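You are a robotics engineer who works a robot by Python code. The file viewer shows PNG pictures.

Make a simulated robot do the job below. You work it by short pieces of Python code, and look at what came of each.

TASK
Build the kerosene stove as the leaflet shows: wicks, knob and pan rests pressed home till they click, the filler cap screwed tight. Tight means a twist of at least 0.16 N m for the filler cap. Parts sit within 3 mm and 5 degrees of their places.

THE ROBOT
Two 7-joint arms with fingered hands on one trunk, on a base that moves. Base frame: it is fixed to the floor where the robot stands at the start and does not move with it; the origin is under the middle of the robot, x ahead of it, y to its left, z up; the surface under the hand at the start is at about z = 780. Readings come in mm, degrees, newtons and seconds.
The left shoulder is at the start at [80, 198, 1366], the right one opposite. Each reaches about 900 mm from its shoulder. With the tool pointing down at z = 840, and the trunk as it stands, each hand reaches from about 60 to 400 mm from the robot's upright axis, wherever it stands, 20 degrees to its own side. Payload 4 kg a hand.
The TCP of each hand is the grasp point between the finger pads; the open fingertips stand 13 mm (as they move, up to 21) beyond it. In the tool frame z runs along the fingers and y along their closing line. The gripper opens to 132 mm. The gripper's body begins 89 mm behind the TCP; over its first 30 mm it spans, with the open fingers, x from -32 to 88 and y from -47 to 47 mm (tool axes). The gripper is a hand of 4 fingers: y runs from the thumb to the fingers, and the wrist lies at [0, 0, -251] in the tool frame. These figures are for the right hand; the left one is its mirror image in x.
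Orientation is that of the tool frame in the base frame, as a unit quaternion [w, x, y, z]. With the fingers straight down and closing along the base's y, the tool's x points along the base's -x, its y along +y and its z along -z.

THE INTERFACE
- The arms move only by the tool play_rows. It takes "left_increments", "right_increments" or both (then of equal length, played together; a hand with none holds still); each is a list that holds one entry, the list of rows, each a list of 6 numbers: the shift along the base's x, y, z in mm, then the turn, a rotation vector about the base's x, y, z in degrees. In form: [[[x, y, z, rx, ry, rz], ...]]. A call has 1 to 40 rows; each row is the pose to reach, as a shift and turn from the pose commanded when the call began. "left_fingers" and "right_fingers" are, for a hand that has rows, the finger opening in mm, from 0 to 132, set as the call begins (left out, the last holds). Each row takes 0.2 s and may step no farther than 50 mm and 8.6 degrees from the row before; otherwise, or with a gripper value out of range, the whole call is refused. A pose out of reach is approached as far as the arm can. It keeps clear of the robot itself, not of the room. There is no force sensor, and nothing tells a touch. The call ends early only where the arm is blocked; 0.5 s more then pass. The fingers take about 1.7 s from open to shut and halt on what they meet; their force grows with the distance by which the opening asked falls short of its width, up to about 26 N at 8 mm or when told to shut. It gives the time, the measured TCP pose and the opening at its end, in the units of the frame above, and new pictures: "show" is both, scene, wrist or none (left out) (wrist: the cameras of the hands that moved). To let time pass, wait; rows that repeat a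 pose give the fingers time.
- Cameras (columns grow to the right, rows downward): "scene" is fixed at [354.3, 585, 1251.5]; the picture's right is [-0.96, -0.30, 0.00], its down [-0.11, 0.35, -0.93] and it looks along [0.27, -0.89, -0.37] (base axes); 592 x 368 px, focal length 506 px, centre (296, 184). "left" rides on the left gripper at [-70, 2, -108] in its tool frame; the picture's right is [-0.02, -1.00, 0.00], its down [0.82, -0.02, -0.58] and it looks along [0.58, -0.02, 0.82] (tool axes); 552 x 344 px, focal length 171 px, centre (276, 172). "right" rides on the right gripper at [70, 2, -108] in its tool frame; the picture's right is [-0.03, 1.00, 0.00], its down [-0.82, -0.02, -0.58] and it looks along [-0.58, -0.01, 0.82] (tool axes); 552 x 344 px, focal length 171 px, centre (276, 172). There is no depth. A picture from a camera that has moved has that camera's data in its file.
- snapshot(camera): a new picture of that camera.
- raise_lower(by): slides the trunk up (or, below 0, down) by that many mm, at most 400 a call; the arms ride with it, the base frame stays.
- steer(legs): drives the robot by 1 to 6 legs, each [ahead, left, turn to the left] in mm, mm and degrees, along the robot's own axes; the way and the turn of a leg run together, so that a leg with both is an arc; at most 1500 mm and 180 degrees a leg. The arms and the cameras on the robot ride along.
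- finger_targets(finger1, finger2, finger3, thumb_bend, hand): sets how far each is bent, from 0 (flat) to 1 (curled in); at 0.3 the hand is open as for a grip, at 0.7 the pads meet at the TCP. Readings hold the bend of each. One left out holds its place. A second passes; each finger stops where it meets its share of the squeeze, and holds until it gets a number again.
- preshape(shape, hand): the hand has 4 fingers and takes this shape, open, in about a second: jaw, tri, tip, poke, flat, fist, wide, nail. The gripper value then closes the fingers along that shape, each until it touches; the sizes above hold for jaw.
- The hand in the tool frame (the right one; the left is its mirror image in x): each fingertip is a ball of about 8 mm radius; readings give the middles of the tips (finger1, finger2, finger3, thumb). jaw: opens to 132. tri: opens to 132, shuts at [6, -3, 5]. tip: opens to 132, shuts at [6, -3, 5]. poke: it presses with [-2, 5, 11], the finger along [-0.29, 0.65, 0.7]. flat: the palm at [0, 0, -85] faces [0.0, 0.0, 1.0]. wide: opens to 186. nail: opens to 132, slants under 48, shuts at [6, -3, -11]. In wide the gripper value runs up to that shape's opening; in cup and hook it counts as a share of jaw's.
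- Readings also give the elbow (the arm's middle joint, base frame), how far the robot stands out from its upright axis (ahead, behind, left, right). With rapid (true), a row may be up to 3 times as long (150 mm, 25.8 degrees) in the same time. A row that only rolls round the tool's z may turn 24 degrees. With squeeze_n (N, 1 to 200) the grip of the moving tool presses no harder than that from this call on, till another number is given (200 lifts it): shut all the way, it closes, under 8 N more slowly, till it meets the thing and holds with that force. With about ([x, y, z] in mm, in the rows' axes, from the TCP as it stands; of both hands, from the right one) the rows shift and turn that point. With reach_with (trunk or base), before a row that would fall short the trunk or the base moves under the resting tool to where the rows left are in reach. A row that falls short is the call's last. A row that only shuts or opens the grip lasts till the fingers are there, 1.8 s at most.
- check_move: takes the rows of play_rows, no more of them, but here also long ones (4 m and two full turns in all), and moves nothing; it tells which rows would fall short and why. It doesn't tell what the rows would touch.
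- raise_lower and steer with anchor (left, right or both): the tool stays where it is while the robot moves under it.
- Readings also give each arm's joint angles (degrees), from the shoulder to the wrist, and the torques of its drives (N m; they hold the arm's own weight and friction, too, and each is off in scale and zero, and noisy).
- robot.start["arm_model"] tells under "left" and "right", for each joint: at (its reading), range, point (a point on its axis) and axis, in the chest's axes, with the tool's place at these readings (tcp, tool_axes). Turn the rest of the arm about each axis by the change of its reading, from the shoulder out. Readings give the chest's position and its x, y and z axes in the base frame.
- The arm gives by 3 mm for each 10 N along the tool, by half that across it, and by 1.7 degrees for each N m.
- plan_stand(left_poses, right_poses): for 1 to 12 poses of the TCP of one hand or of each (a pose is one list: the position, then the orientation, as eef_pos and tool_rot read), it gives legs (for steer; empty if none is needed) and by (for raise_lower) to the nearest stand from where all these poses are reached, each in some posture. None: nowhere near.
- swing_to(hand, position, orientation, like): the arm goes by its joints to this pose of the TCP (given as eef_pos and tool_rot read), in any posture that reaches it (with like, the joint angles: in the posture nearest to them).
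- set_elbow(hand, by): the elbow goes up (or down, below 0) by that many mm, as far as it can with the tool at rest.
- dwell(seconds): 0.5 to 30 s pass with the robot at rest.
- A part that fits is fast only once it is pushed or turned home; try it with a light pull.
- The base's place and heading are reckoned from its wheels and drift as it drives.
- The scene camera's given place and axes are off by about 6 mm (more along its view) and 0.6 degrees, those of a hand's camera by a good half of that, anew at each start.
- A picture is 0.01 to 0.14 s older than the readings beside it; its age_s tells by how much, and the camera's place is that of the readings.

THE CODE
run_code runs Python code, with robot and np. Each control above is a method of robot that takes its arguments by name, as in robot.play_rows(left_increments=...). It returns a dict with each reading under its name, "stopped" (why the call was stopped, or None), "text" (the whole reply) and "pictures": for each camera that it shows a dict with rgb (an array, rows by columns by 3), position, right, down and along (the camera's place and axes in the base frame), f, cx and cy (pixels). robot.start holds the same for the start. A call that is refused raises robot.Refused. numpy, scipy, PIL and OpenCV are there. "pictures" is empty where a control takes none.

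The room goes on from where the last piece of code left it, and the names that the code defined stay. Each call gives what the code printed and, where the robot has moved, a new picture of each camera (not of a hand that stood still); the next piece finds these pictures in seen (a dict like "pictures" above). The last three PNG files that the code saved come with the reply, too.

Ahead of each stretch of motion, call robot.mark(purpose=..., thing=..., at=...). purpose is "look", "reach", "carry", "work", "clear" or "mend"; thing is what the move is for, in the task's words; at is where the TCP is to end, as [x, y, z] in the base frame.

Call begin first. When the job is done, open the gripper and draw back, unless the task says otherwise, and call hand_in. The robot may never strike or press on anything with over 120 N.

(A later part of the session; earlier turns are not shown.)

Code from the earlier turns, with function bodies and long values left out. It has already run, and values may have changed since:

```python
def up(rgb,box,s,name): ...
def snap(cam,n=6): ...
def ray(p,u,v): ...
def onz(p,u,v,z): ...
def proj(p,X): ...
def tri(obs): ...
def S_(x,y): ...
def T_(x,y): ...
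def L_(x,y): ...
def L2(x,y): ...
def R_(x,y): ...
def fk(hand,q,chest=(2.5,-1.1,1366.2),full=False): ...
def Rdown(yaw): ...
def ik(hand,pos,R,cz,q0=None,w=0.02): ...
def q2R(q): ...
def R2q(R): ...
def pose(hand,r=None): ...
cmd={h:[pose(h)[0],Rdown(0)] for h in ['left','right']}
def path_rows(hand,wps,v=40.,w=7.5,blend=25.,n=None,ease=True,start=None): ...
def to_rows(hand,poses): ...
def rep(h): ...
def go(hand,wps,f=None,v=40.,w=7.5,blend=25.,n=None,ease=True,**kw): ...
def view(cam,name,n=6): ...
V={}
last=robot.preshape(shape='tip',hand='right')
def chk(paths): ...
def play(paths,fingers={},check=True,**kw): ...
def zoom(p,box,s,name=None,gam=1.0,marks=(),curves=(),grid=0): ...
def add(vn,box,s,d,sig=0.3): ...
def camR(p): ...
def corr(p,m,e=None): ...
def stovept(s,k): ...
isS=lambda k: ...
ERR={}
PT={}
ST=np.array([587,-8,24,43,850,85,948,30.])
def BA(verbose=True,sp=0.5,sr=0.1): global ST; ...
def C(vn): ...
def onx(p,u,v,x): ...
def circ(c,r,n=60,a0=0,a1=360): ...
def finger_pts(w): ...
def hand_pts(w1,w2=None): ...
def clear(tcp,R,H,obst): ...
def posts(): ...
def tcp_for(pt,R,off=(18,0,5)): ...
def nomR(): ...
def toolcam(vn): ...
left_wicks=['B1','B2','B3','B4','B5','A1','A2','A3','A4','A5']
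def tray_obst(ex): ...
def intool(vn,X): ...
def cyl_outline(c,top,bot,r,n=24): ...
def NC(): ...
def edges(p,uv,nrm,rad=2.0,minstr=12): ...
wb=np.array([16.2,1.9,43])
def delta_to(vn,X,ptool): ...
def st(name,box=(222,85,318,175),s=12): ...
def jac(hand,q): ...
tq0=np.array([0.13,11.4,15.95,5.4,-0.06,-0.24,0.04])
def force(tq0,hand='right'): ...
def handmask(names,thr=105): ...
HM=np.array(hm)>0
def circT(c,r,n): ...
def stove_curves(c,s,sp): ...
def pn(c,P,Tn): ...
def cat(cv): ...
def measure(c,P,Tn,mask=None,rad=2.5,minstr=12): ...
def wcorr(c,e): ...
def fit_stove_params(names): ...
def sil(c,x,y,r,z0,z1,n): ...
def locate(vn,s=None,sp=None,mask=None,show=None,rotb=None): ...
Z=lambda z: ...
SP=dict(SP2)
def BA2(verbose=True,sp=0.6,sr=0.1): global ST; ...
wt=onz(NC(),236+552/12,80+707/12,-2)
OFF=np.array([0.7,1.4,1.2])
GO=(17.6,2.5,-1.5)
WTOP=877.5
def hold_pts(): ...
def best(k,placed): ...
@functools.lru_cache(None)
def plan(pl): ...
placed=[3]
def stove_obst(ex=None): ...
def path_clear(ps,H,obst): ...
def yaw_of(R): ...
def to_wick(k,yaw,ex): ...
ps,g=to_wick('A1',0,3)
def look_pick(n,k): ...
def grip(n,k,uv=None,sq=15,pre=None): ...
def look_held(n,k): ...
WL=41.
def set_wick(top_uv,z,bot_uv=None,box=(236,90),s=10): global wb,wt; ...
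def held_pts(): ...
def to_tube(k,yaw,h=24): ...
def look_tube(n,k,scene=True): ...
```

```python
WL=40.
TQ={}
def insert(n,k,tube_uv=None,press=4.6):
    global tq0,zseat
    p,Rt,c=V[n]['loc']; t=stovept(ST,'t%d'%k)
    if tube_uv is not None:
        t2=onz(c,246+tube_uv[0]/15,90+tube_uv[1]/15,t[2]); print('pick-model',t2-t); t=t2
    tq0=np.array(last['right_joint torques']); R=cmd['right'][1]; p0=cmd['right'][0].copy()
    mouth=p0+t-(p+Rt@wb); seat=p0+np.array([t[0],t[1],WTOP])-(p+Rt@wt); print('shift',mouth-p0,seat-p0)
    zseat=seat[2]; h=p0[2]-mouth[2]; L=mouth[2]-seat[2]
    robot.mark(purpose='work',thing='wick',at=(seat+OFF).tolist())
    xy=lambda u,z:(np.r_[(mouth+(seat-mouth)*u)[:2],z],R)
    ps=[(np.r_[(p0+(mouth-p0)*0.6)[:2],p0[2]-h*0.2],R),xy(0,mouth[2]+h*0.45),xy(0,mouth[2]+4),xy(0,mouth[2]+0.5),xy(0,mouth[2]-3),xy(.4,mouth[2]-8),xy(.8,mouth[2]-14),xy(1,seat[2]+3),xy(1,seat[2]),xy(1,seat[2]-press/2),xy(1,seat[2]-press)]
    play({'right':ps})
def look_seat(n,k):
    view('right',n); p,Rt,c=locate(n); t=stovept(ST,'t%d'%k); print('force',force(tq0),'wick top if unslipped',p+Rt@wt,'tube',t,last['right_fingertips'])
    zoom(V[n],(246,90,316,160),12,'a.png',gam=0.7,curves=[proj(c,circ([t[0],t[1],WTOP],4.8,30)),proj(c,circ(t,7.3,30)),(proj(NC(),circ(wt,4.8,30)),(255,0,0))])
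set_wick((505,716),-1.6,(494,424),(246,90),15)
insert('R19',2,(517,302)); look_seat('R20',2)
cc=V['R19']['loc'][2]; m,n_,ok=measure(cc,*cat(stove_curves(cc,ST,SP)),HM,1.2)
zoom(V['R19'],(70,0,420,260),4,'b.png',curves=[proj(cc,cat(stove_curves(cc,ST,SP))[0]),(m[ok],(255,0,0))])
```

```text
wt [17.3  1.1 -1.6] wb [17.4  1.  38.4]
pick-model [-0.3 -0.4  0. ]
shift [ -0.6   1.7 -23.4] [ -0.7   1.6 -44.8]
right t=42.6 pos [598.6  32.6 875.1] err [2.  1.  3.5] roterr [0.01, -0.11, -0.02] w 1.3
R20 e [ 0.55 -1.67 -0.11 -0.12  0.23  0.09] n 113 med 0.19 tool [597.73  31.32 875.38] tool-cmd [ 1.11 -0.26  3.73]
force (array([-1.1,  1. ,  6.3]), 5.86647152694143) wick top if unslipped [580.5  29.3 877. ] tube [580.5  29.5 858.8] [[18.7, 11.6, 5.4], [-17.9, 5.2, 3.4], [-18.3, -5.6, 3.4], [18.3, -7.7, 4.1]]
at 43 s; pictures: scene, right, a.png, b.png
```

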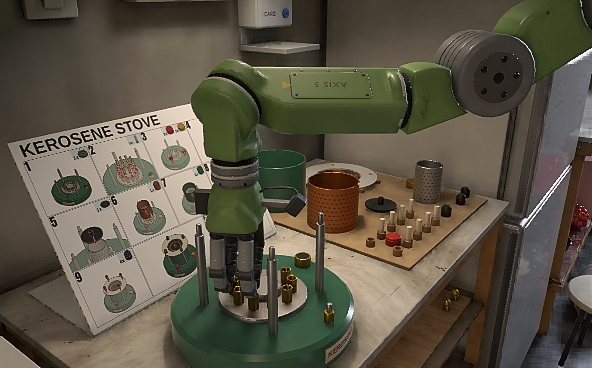

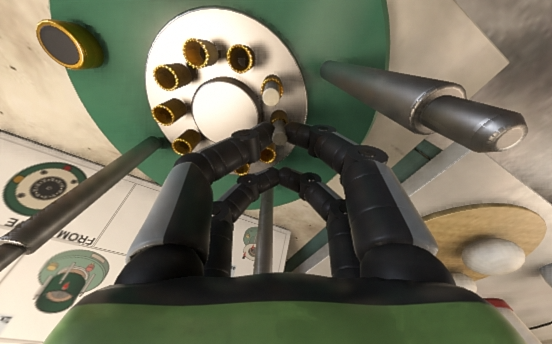

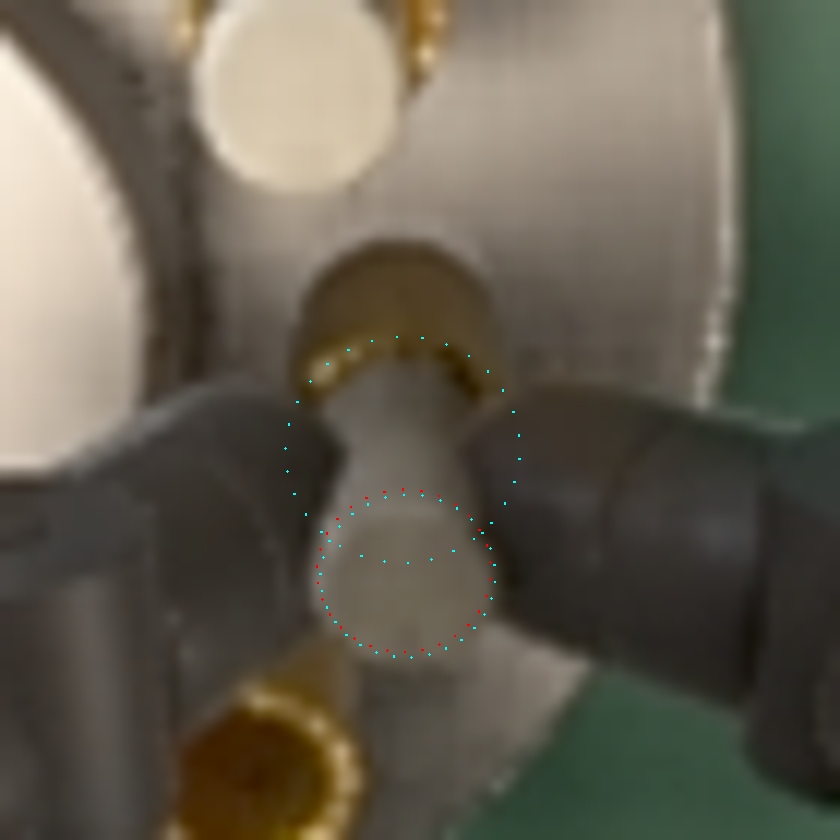

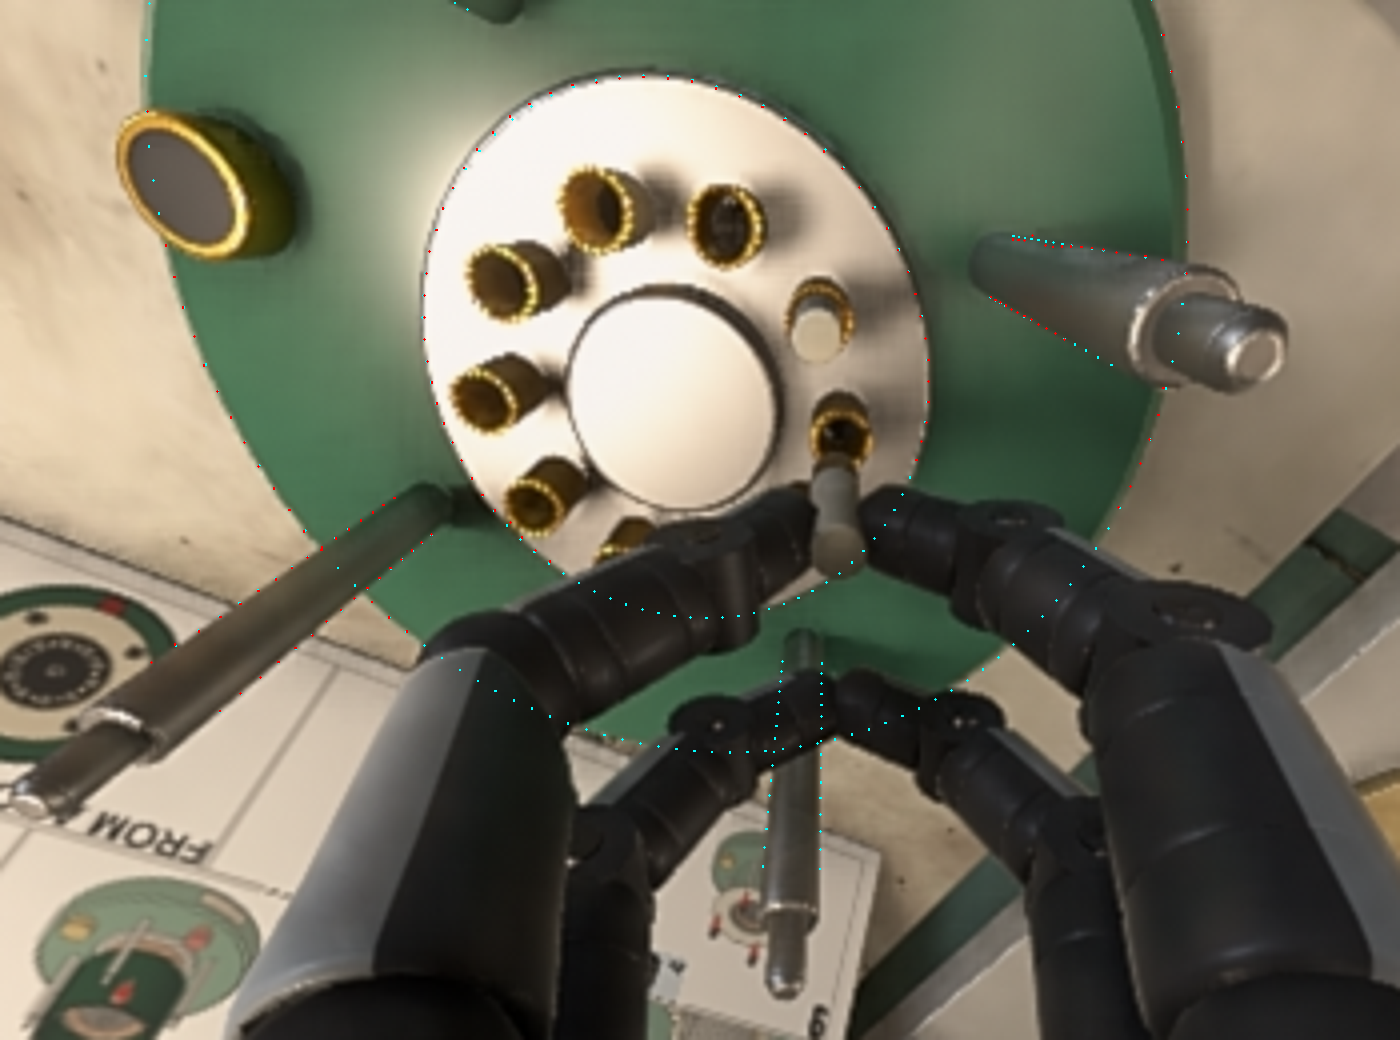

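```python
def pull(n,k):
    p0=cmd['right'][0].copy(); R=cmd['right'][1]; Z=lambda z:(np.array([p0[0],p0[1],z]),R)
    zs=zseat-0.3
    play({'right':[Z(z) for z in [p0[2]+(zs-p0[2])*.35,p0[2]+(zs-p0[2])*.7,zs-0.5,zs,zs+1.7,zs+3.7,zs+5.2]]},{'right':0},squeeze_n=2)
    look_seat(n,k)
p0=cmd['right'][0].copy(); R=cmd['right'][1]
play({'right':[(p0-[0,0,2],R)]}); print(force(tq0))
pull('R21',2)
```

```text
right t=43.0 pos [598.5  32.6 874.8] err [1.9 1.  5.2] roterr [0.01, -0.11, -0.02] w 1.4
(array([-1.3,  0.1,  9.5]), 8.81021836218161)
right t=44.9 pos [596.5  31.1 877.7] err [-0.1 -0.5 -3.5] roterr [-0.11, -0.01, -0.13] w 0.0
R21 e [ 0.63 -1.13 -0.77 -0.02  0.41  0.17] n 122 med 0.26 tool [596.73  30.37 878.45] tool-cmd [ 0.1  -1.21 -2.7 ]
force (array([ 2.8,  2. , -3.7]), -1.0702785458969104) wick top if unslipped [579.5  28.3 880.1] tube [580.5  29.5 858.8] [[18.5, 12.8, 6.9], [-17.6, 7.1, 4.2], [-18.1, -7.1, 5.7], [18.1, -10.0, 5.7]]
at 45 s; pictures: scene, right, a.png
```

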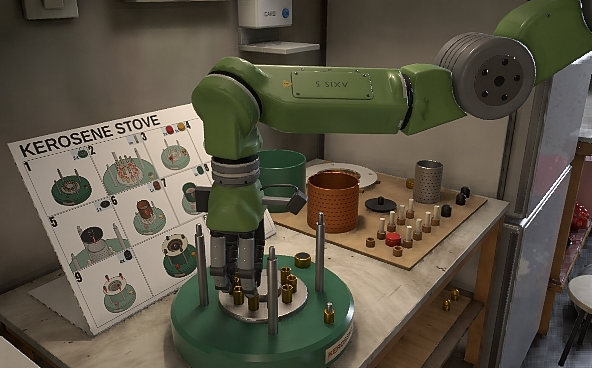

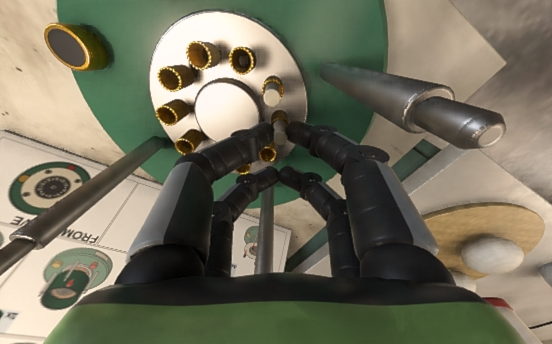

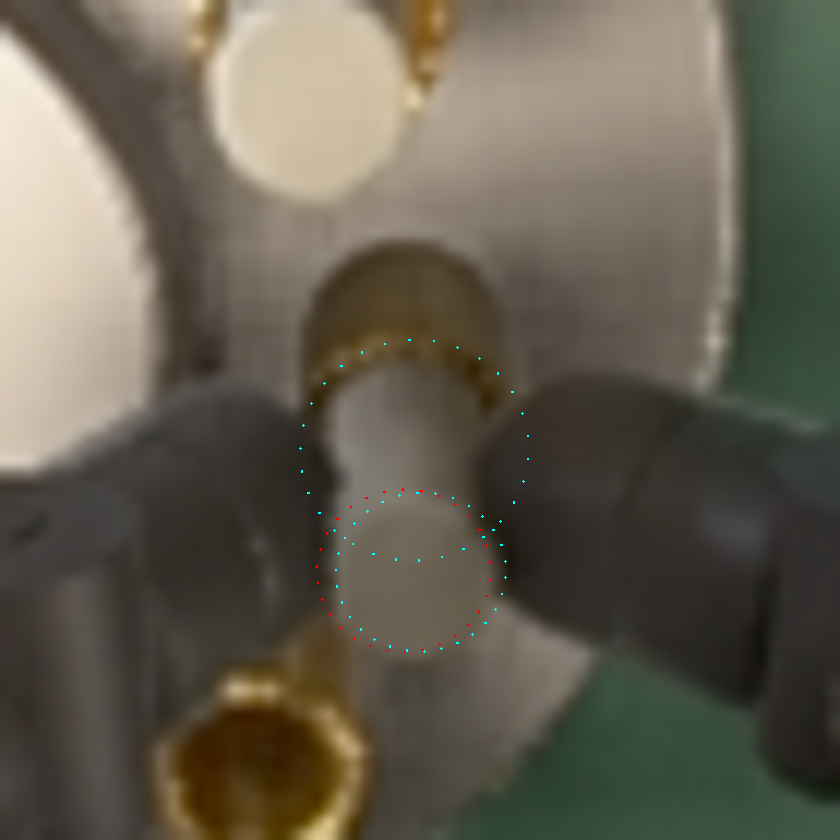

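```python
p0=cmd['right'][0].copy()
play({'right':[(p0+[0.9,0.8,0.3],R)]}); look_seat('R22',2); print(last['right_joint torques'],tq0)
```

```text
right t=45.2 pos [597.   32.8 880.5] err [-0.5  0.4 -0.9] roterr [-0.11, -0.01, -0.13] w 0.0
R22 e [ 0.72 -1.41  1.04 -0.07  0.48  0.17] n 120 med 0.27 tool [596.87  30.67 879.29] tool-cmd [-0.66 -1.7  -2.17]
force (array([ 1.5,  0.7, -4.9]), -3.4761530904680913) wick top if unslipped [579.6  28.6 881. ] tube [580.5  29.5 858.8] [[18.5, 12.8, 6.9], [-17.6, 7.1, 4.2], [-18.1, -7.1, 5.7], [18.1, -10.0, 5.7]]
[0.06, 14.38, 18.64, 6.2, -0.13, 0.05, 0.01] [-0.  12.9 16.4  5.2 -0.1 -0.2  0. ]
at 45 s; pictures: scene, a.png
```

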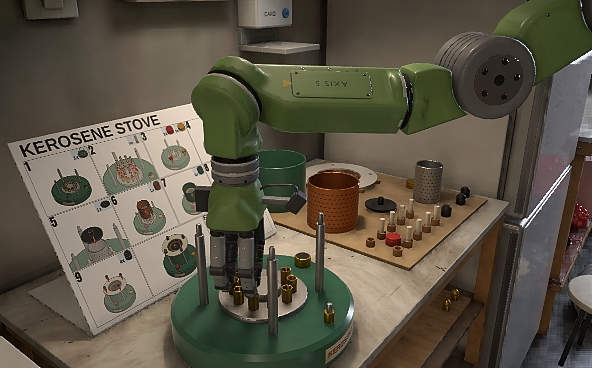

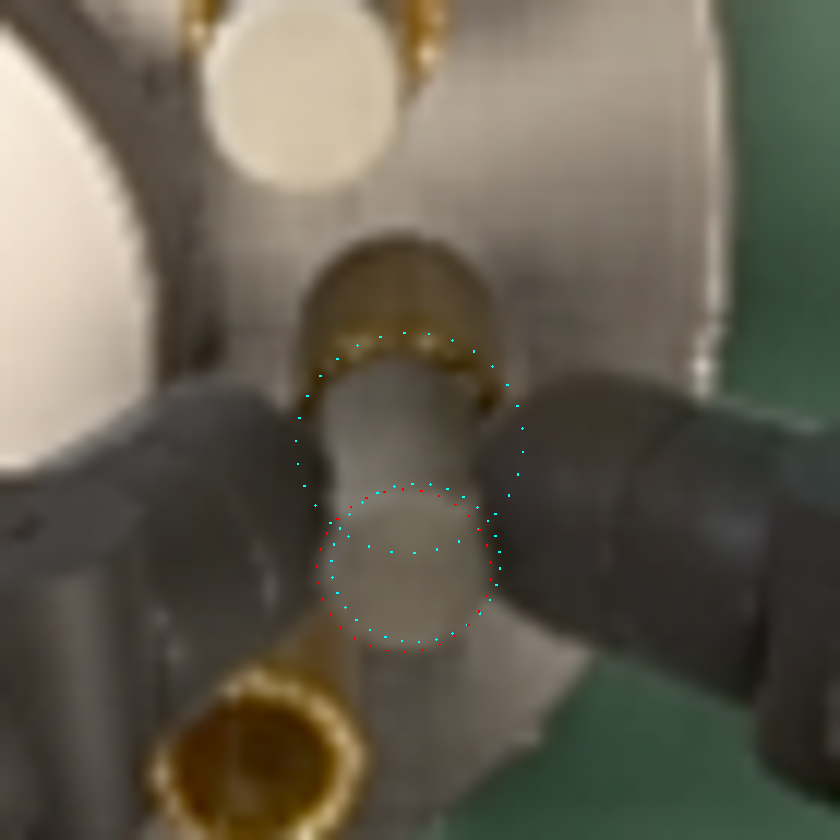

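```python
OFFT=np.array([0.8,-0.2,0.5]); GO=(17.8,1.3,-1.5)
def to_wick(k,yaw,ex,f=23):
    R0=cmd['right'][1]; p0=cmd['right'][0]; R=Rdown(yaw); g=tcp_for(PT[k],R,GO)-OFFT
    y0=yaw_of(R0); y0=y0+360 if y0<-120 else y0
    Ry=lambda u:Rdown(y0+(yaw-y0)*u)
    mid=np.array([500,-150,990.])
    top=np.array([p0[0],p0[1],992.]); e=np.array([g[0]+8,g[1]+15,915.])
    ps=path_rows('right',[([p0[0],p0[1],955],R0),(top+[-5,-12,0],Ry(.04)),(mid,Ry(.5)),(e,Ry(.97)),(g+[0,0,35],R)],v=42,w=7.8,blend=22,ease=True)
    ps=ps[:-1]+[(g+[0,0,z],R) for z in (30,16,6,0)]
    a,b=path_clear(ps,hand_pts(f),stove_obst(ex)),path_clear(ps,hand_pts(f),tray_obst(k))
    print('rows',len(ps),'clear',a,b); assert a>-1.5 and b>2
    robot.mark(purpose='reach',thing='wick',at=(g+OFFT).tolist())
    play({'right':ps},{'right':f})
def release(k,f=18):
    robot.mark(purpose='clear',thing='wick',at=(cmd['right'][0]+[0,0,10]).tolist())
    play({'right':[(cmd['right'][0]+[0,0,z],cmd['right'][1]) for z in (0,0.5,4,10)]},{'right':f},squeeze_n=15)
    if k not in placed: placed.append(k)
release(2); to_wick('B2',0,2); look_pick('R23','B2')
view('scene','S23'); zoom(V['S23'],(215,235,325,330),10,'b.png',curves=[proj(C('S23'),circ([*stovept(ST,'t%d'%j)[:2],WTOP],4.8,20)) for j in placed]) if ERR.setdefault('x',np.zeros(6)) is not None else 0
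```

```text
right t=47.2 pos [597.   31.5 890.6] err [-0.5 -0.9 -0.8] roterr [0.0, 0.0, -0.02] w 18.9
rows 18 clear 16.4 4.8
right t=51.8 pos [ 416.9 -315.3  827.6] err [0.4 0.6 1.1] roterr [0.0, -0.11, 0.0] w 23.7
wick in tool [17.3  0.5 -0.2]
at 52 s; pictures: scene, right, a.png, b.png
```

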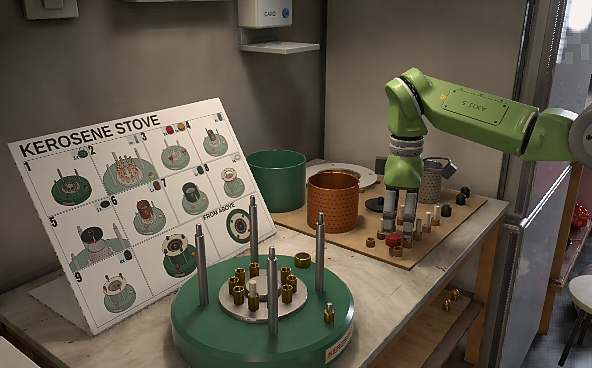

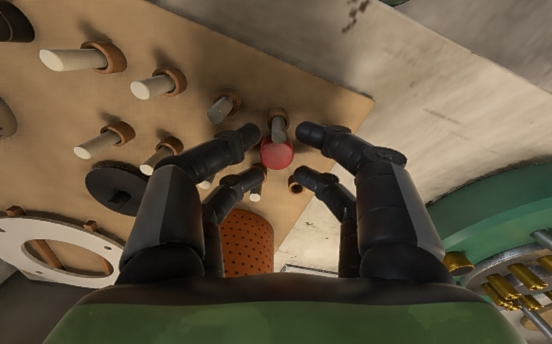

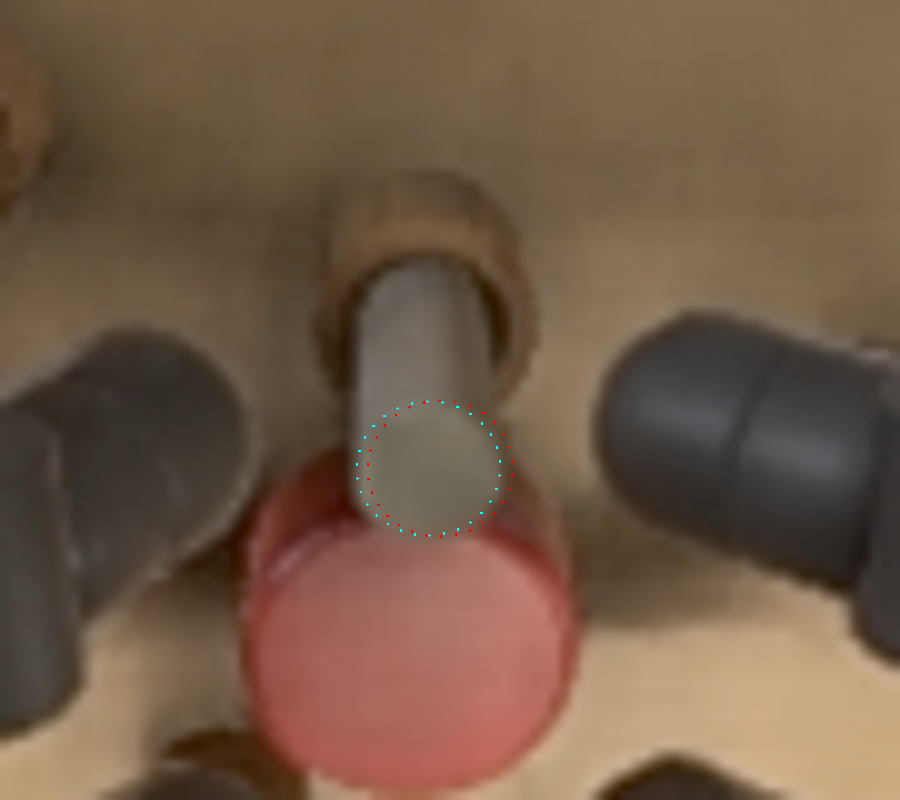

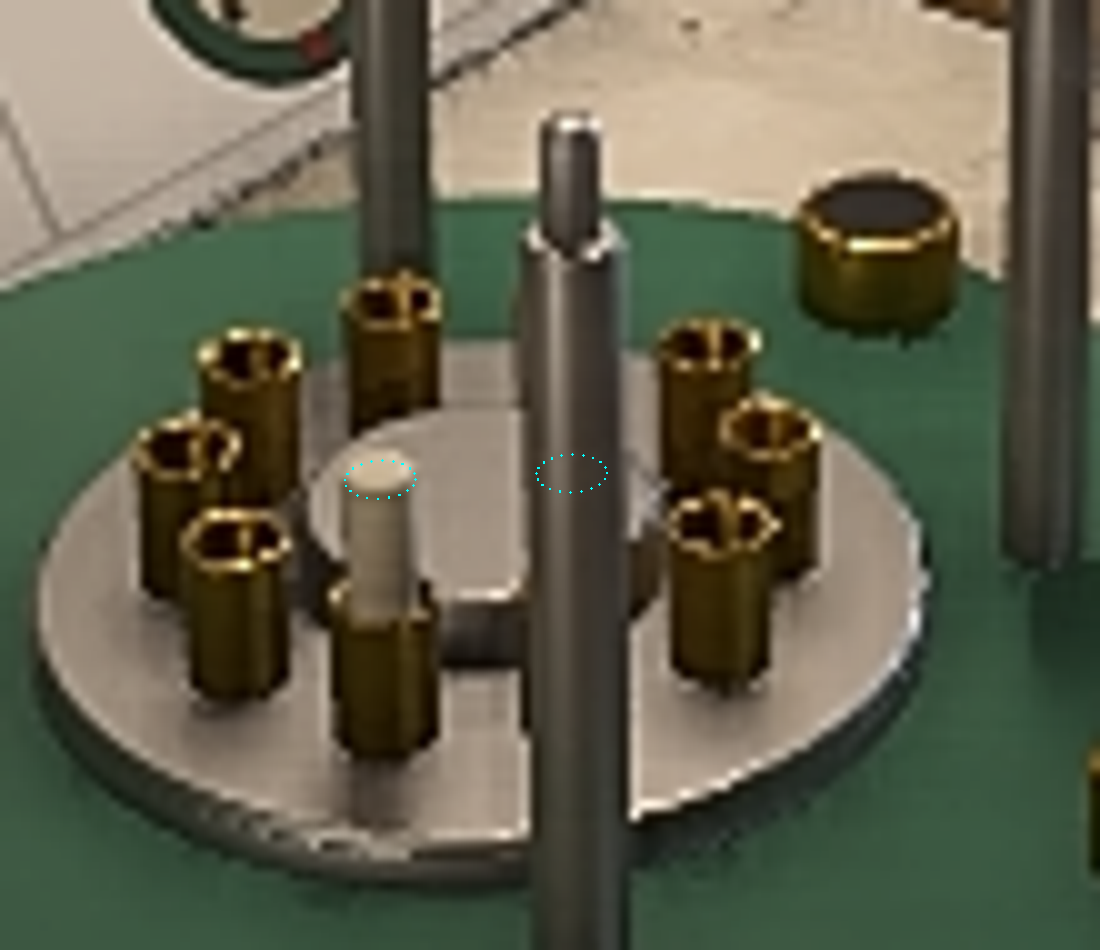

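```python
R=cmd['right'][1]
play({'right':[(cmd['right'][0]+[0,0,-0.7],R)]*4},{'right':0},squeeze_n=15); print(last['right_fingertips'])
look_held('R24','B2')
zoom(V['R19'],(170,30,300,145),11,'b.png',gam=0.8)
```

```text
right t=53.4 pos [ 417.9 -313.8  826. ] err [1.4 2.1 0.1] roterr [0.0, -0.11, 0.0] w 3.4
[[17.8, 9.7, 4.8], [-17.9, 4.9, 4.2], [-17.8, -5.2, 3.7], [17.9, -9.8, 3.9]]
wick in tool (old place) [18.6  0.2 -1.9]
at 53 s; pictures: scene, right, a.png, b.png
```

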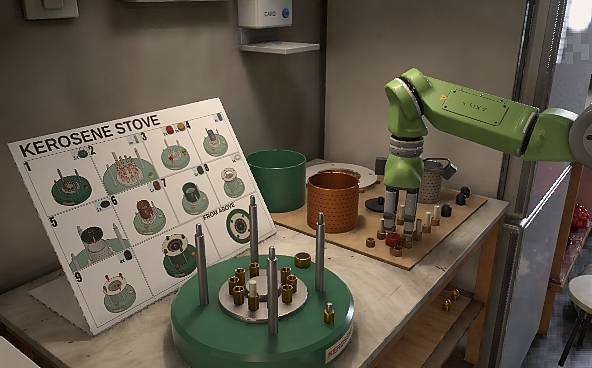

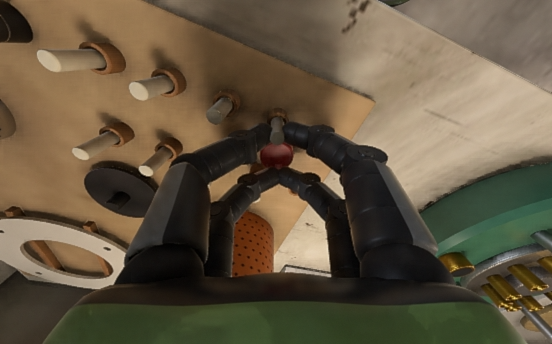

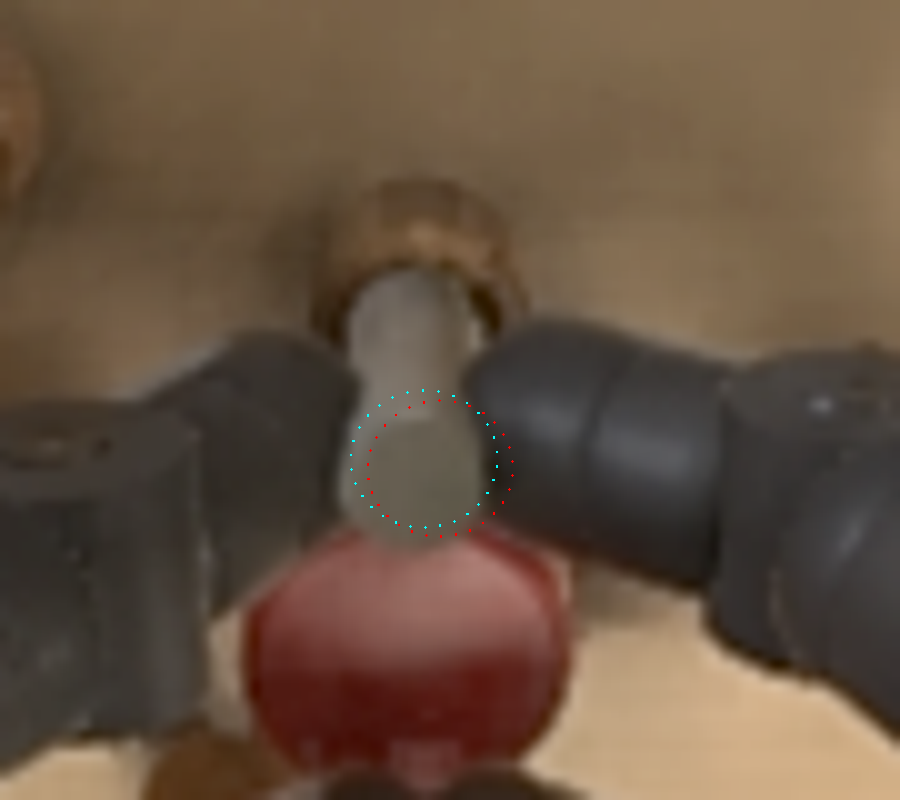

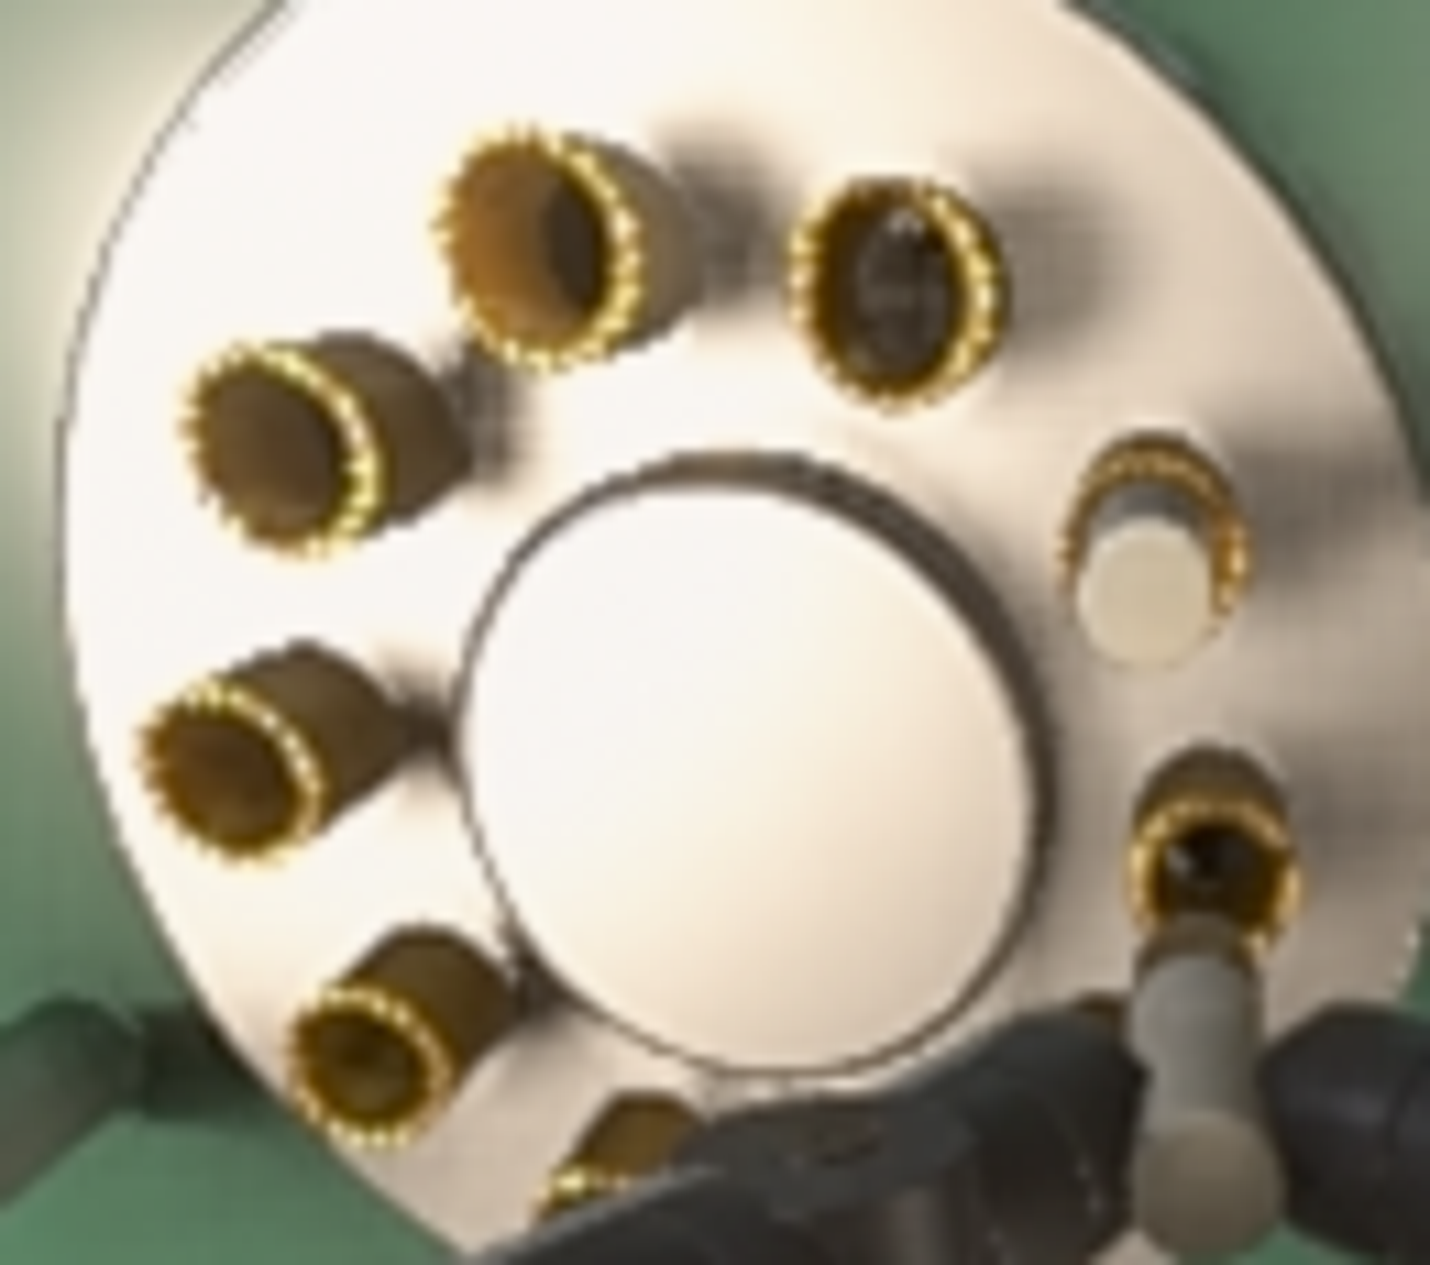

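```python
add('R19',(170,30),11,dict(t4=(897,290),t5=(538,246),t6=(283,448),t7=(232,773),t8=(370,1066),t2=(1213,880)),0.2)
add('R19',(70,0),4,dict(pa=(1253,355),pd=(786,985),neck=(183,185),pc=(30,800)),0.5)
EDGEV=['R7','R9','R14','R19','R20','R22']
import io,contextlib
for it in range(2):
    with contextlib.redirect_stdout(io.StringIO()) as b: BA2()
    ST2,SP2=ST.copy(),dict(SP)
    for v in EDGEV:
        cc=C(v); V[v]['ms']=measure(cc,*cat(stove_curves(cc,ST2,SP2)),HM,1.5)
print(b.getvalue())
for v in ['R19','R22','R9']: locate(v)
set_wick((412,478),-1.5); wb[1]+=0.4
left_wicks.remove('B2'); OFF=np.array([0.9,0.3,0.4]); WTOP=878.0
to_tube(5,10); look_tube('R25',5)
```

```text
cost 201.49513916908265 970
scene [ 6.07  1.02  3.05  0.67  0.07 -0.06] +- [1.75 2.04 2.3  0.14 0.12 0.14]
left [-0.46 -4.51 -2.63 -0.29  0.06 -0.26] +- [1.13 1.11 0.88 0.14 0.13 0.13]
right [-2.03  4.8   1.38 -0.08  0.07 -0.17] +- [0.27 0.31 0.91 0.06 0.07 0.08]
L0 [-0.86  0.17  0.07  0.01  0.04 -0.01]
L2 [ 0.77 -0.3  -0.12 -0.02 -0.04 -0.01]
R0 [ 0.16  0.68 -1.12 -0.1   0.13  0.04]
R14 [ 0.87 -0.3  -1.16 -0.04 -0.05  0.17]
R19 [-0.66  0.37  0.64 -0.03  0.01 -0.29]
R2 [-0.03  0.12  0.1  -0.   -0.03  0.03]
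R20 [-0.85 -0.06  0.11  0.23 -0.04 -0.03]
R22 [-0.1   0.37 -0.6   0.29 -0.04 -0.04]
R3 [-0.16 -0.52  0.46 -0.07  0.06  0.  ]
R4 [-0.02 -0.3  -0.12  0.02 -0.   -0.03]
R7 [ 0.09 -0.44 -0.06  0.02  0.02  0.01]
R9 [-0.47 -0.46  0.28 -0.01 -0.08  0.01]
stove [581.41 -11.9   20.69  42.13 859.43  84.59 955.66  29.65] +- [0.55 0.4  0.15 0.14 0.95 0.27 0.9  0.1 ] {'rtank': 132.0, 'ztank': 825.26, 'rplate': 64.01, 'zplate': 839.09, 'rpost': 6.36, 'rpin': 3.5, 'zsh': 939.0}
 res R3 knob [0.11 0.8 ]
 res S3 knob [1.39 1.03]
 res R3 pd [1.83 0.22]
 res R7 t0 [0.68 0.07]
 res R7 pb [ 0.73 -0.02]
 res R19 t2 [0.42 0.26]
 res R19 pd [-0.49  1.12]
 res R19 pc [1.47 0.35]
tips [ 1.1   1.44 -0.26  0.83 -0.49 -0.03  0.08 -0.55 -0.23 -0.02  0.27  0.66
  0.74 -1.08  0.28 -0.17]
{'B5': [353.1, -432.4, 829.3], 'B4': [368.2, -393.2, 829.1], 'B3': [383.6, -354.0, 828.9], 'B2': [398.8, -314.8, 829.2], 'B1': [413.9, -275.7, 829.2], 'A5': [407.2, -453.7, 829.1], 'A4': [422.5, -414.2, 829.2], 'A2': [452.9, -335.7, 829.5], 'A1': [467.9, -297.0, 829.5], 'knob': [427.9, -316.3, 803.5], 'sp1': [495.4, -258.5, 780.3], 'A3': [437.7, -375.0, 829.3], 'sp2': [535.0, -237.1, 780.4], 'stem': [475.6, 16.6, 857.8], 'neck': [552.4, -118.6, 846.1]}

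R19 e [ 0.71 -0.09 -0.47 -0.26 -0.05  0.19] n 143 med 0.15 tool [597.78  30.87 920.1 ] tool-cmd [181.3  346.74  94.25]
R22 e [ 0.3  -0.55  0.92 -0.04  0.46  0.09] n 120 med 0.21 tool [596.49  31.52 879.19] tool-cmd [180.02 347.38  53.34]
R9 e [-0.39 -0.17 -0.6  -0.05  0.06 -0.06] n 118 med 0.11 tool [567.34   8.31 885.45] tool-cmd [150.87 324.17  59.6 ]
wt [17.5 -0.8 -1.5] wb [17.5 -0.8 38.5]
rows 17 clear 19.4 5.5
right t=57.7 pos [559.  -24.  921.1] err [ 0.8 -0.4 -0.4] roterr [-0.23, -0.02, -0.13] w 3.4
R25 e [-0.72  0.51 -0.29  0.03  0.06  0.05] n 121 med 0.11 tool [558.13 -23.87 920.88] tool-cmd [-0.12 -0.23 -0.65]
tube in tool [16.6 -0.  61.4] wb [17.5 -0.4 38.5] wt [17.5 -0.8 -1.5]
at 58 s; pictures: scene, right, a.png, b.png
```

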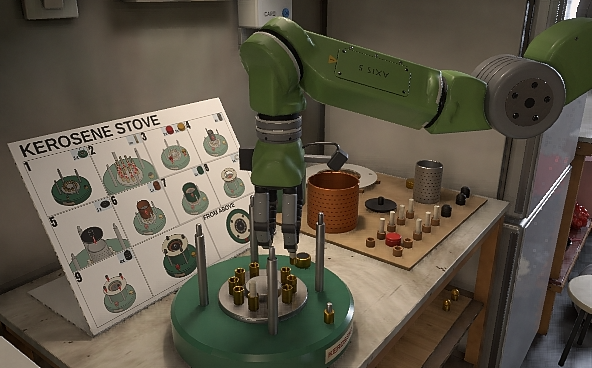

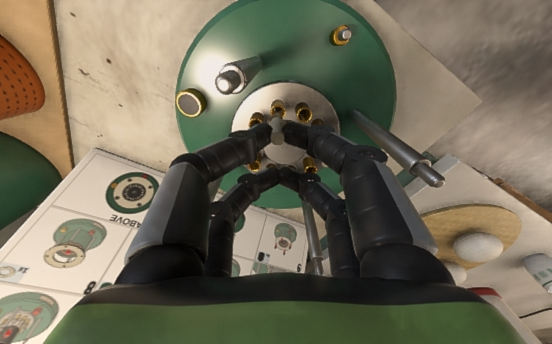

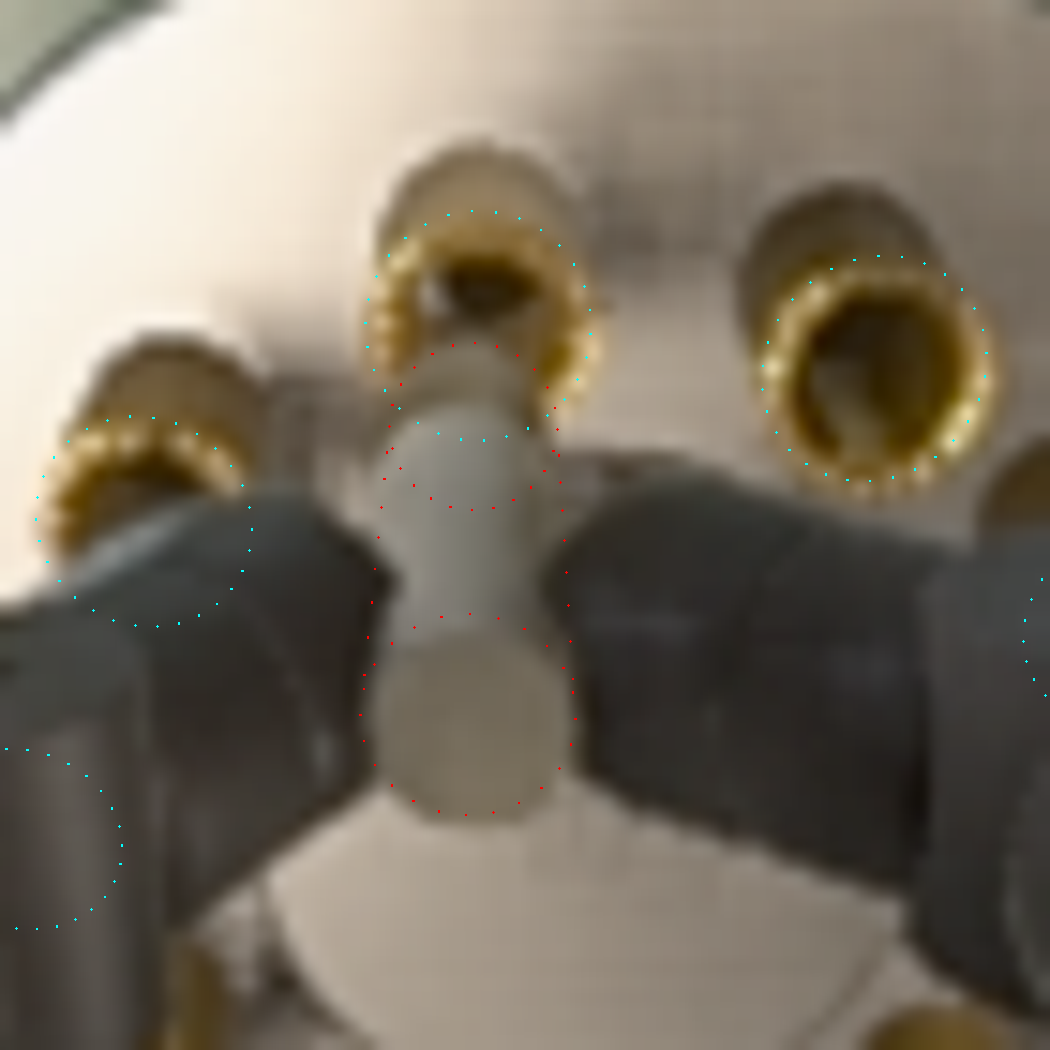

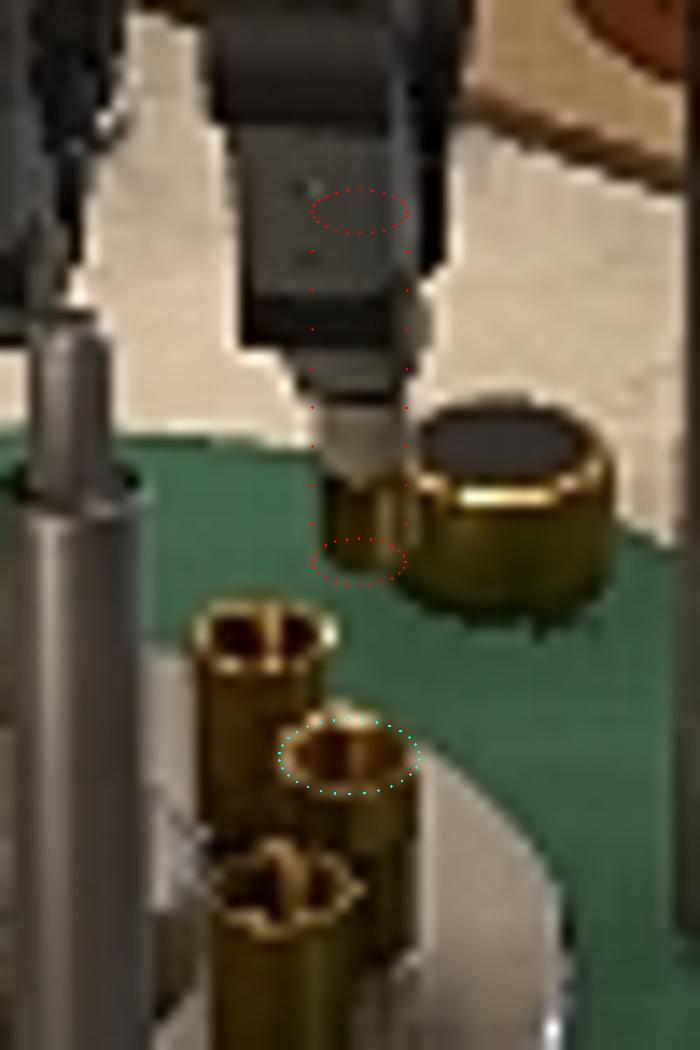

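```python
set_wick((470,724),-1.5,(468,422),(246,90),15)
insert('R25',5,(482,329),press=6.3); look_seat('R26',5)
```

```text
wt [17.1 -0.7 -1.5] wb [17.8 -0.7 38.5]
pick-model [-0.   0.3  0. ]
shift [  1.2   1.1 -22.9] [  0.6   1.  -44.3]
right t=60.2 pos [559.9 -23.4 873.7] err [ 1.  -0.8  2.8] roterr [-0.1, -0.12, -0.13] w 3.9
R26 e [-1.    0.52 -0.06 -0.06  0.    0.03] n 111 med 0.1 tool [559.62 -22.65 875.42] tool-cmd [ 0.75 -0.04  4.52]
force (array([-0.6, -1. ,  7.9]), 7.595434693663065) wick top if unslipped [542.9 -26.3 876.8] tube [542.  -26.8 859.4] [[17.8, 9.7, 4.8], [-17.9, 4.9, 4.2], [-17.8, -5.2, 3.7], [17.9, -9.8, 3.9]]
at 60 s; pictures: scene, right, a.png
```

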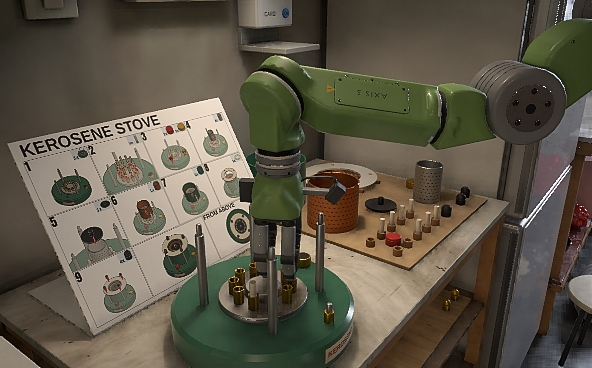

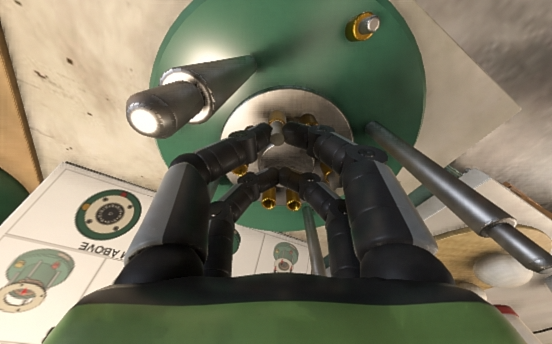

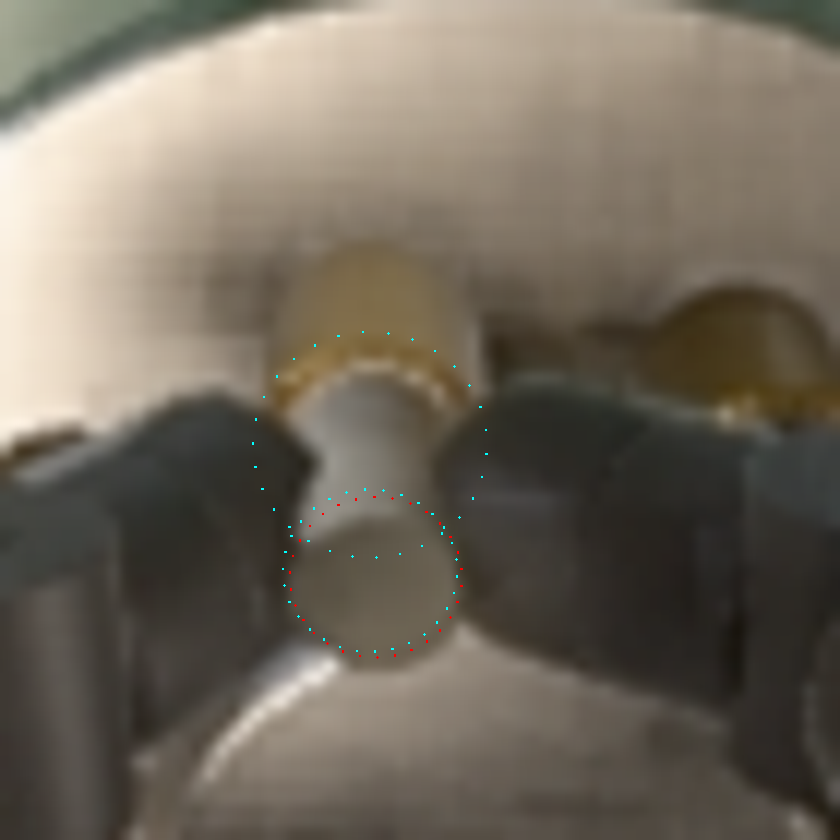

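```python
def pull(n,k,sq=1.5,up=4.5,lat=(0.6,0.4)):
    p0=cmd['right'][0].copy(); R=cmd['right'][1]; Z=lambda z,u=0:(np.array([p0[0]+u*lat[0],p0[1]+u*lat[1],z]),R)
    zs=zseat-0.8
    play({'right':[Z(p0[2]+(zs-p0[2])*.35),Z(p0[2]+(zs-p0[2])*.7),Z(zs-0.5),Z(zs),Z(zs+up*.35,.4),Z(zs+up*.7,.8),Z(zs+up,1)]},{'right':0},squeeze_n=sq)
    look_seat(n,k)
pull('R27',5)
```

```text
right t=61.8 pos [559.3 -22.6 878.9] err [-0.2 -0.4 -2. ] roterr [-0.1, -0.12, -0.13] w 2.3
R27 e [ 1.13  0.72 -0.32 -0.    0.03 -0.06] n 112 med 0.1 tool [559.39 -21.8  879.41] tool-cmd [-0.08  0.42 -1.49]
force (array([ 2.9, -0.6, -4.9]), -2.4655303094293357) wick top if unslipped [542.6 -25.5 880.8] tube [542.  -26.8 859.4] [[18.0, 10.0, 6.0], [-18.5, 7.4, 5.3], [-18.4, -7.9, 5.5], [18.8, -12.0, 5.5]]
at 62 s; pictures: scene, right, a.png
```

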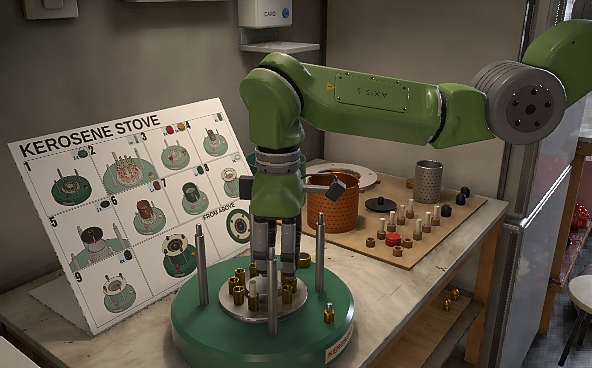

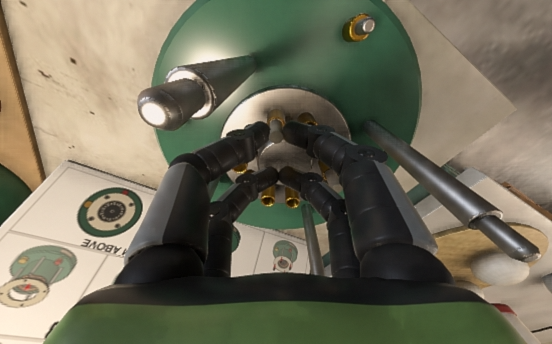

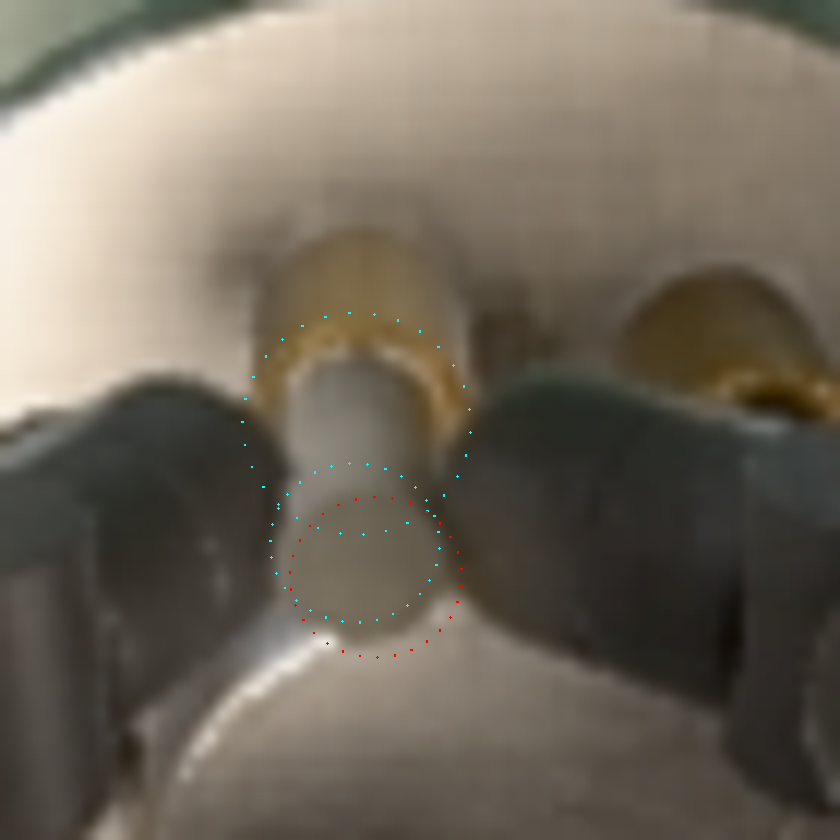

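```python
GO=(17.6,0.5,-1.8); OFFT=np.array([1.2,0.3,0.9])
print([ (y,round(clear(tcp_for(PT['A2'],Rdown(y),GO),Rdown(y),hand_pts(23),tray_obst('A2')))) for y in range(30,130,10)])
release(5); to_wick('A2',60,5); look_pick('R28','A2')
def scene_stove(n):
    view('scene',n); zoom(V[n],(215,235,325,330),10,'b.png',curves=[proj(C(n),circ([*stovept(ST,'t%d'%j)[:2],WTOP],4.8,20)) for j in placed])
scene_stove('S28')
```

```text
[(30, -1), (40, 0), (50, 3), (60, 9), (70, 11), (80, 11), (90, 11), (100, 11), (110, 11), (120, 11)]
right t=63.8 pos [559.7 -22.3 890.3] err [ 0.2 -0.1 -0.6] roterr [-0.1, -0.12, -0.13] w 18.2
rows 16 clear 18.7 9.6
right t=67.6 pos [ 462.1 -321.4  826.9] err [ 1.2 -0.4  0.1] roterr [0.04, 0.16, 0.1] w 22.6
wick in tool [16.7  1.3 -1.8]
at 68 s; pictures: scene, right, a.png, b.png
```

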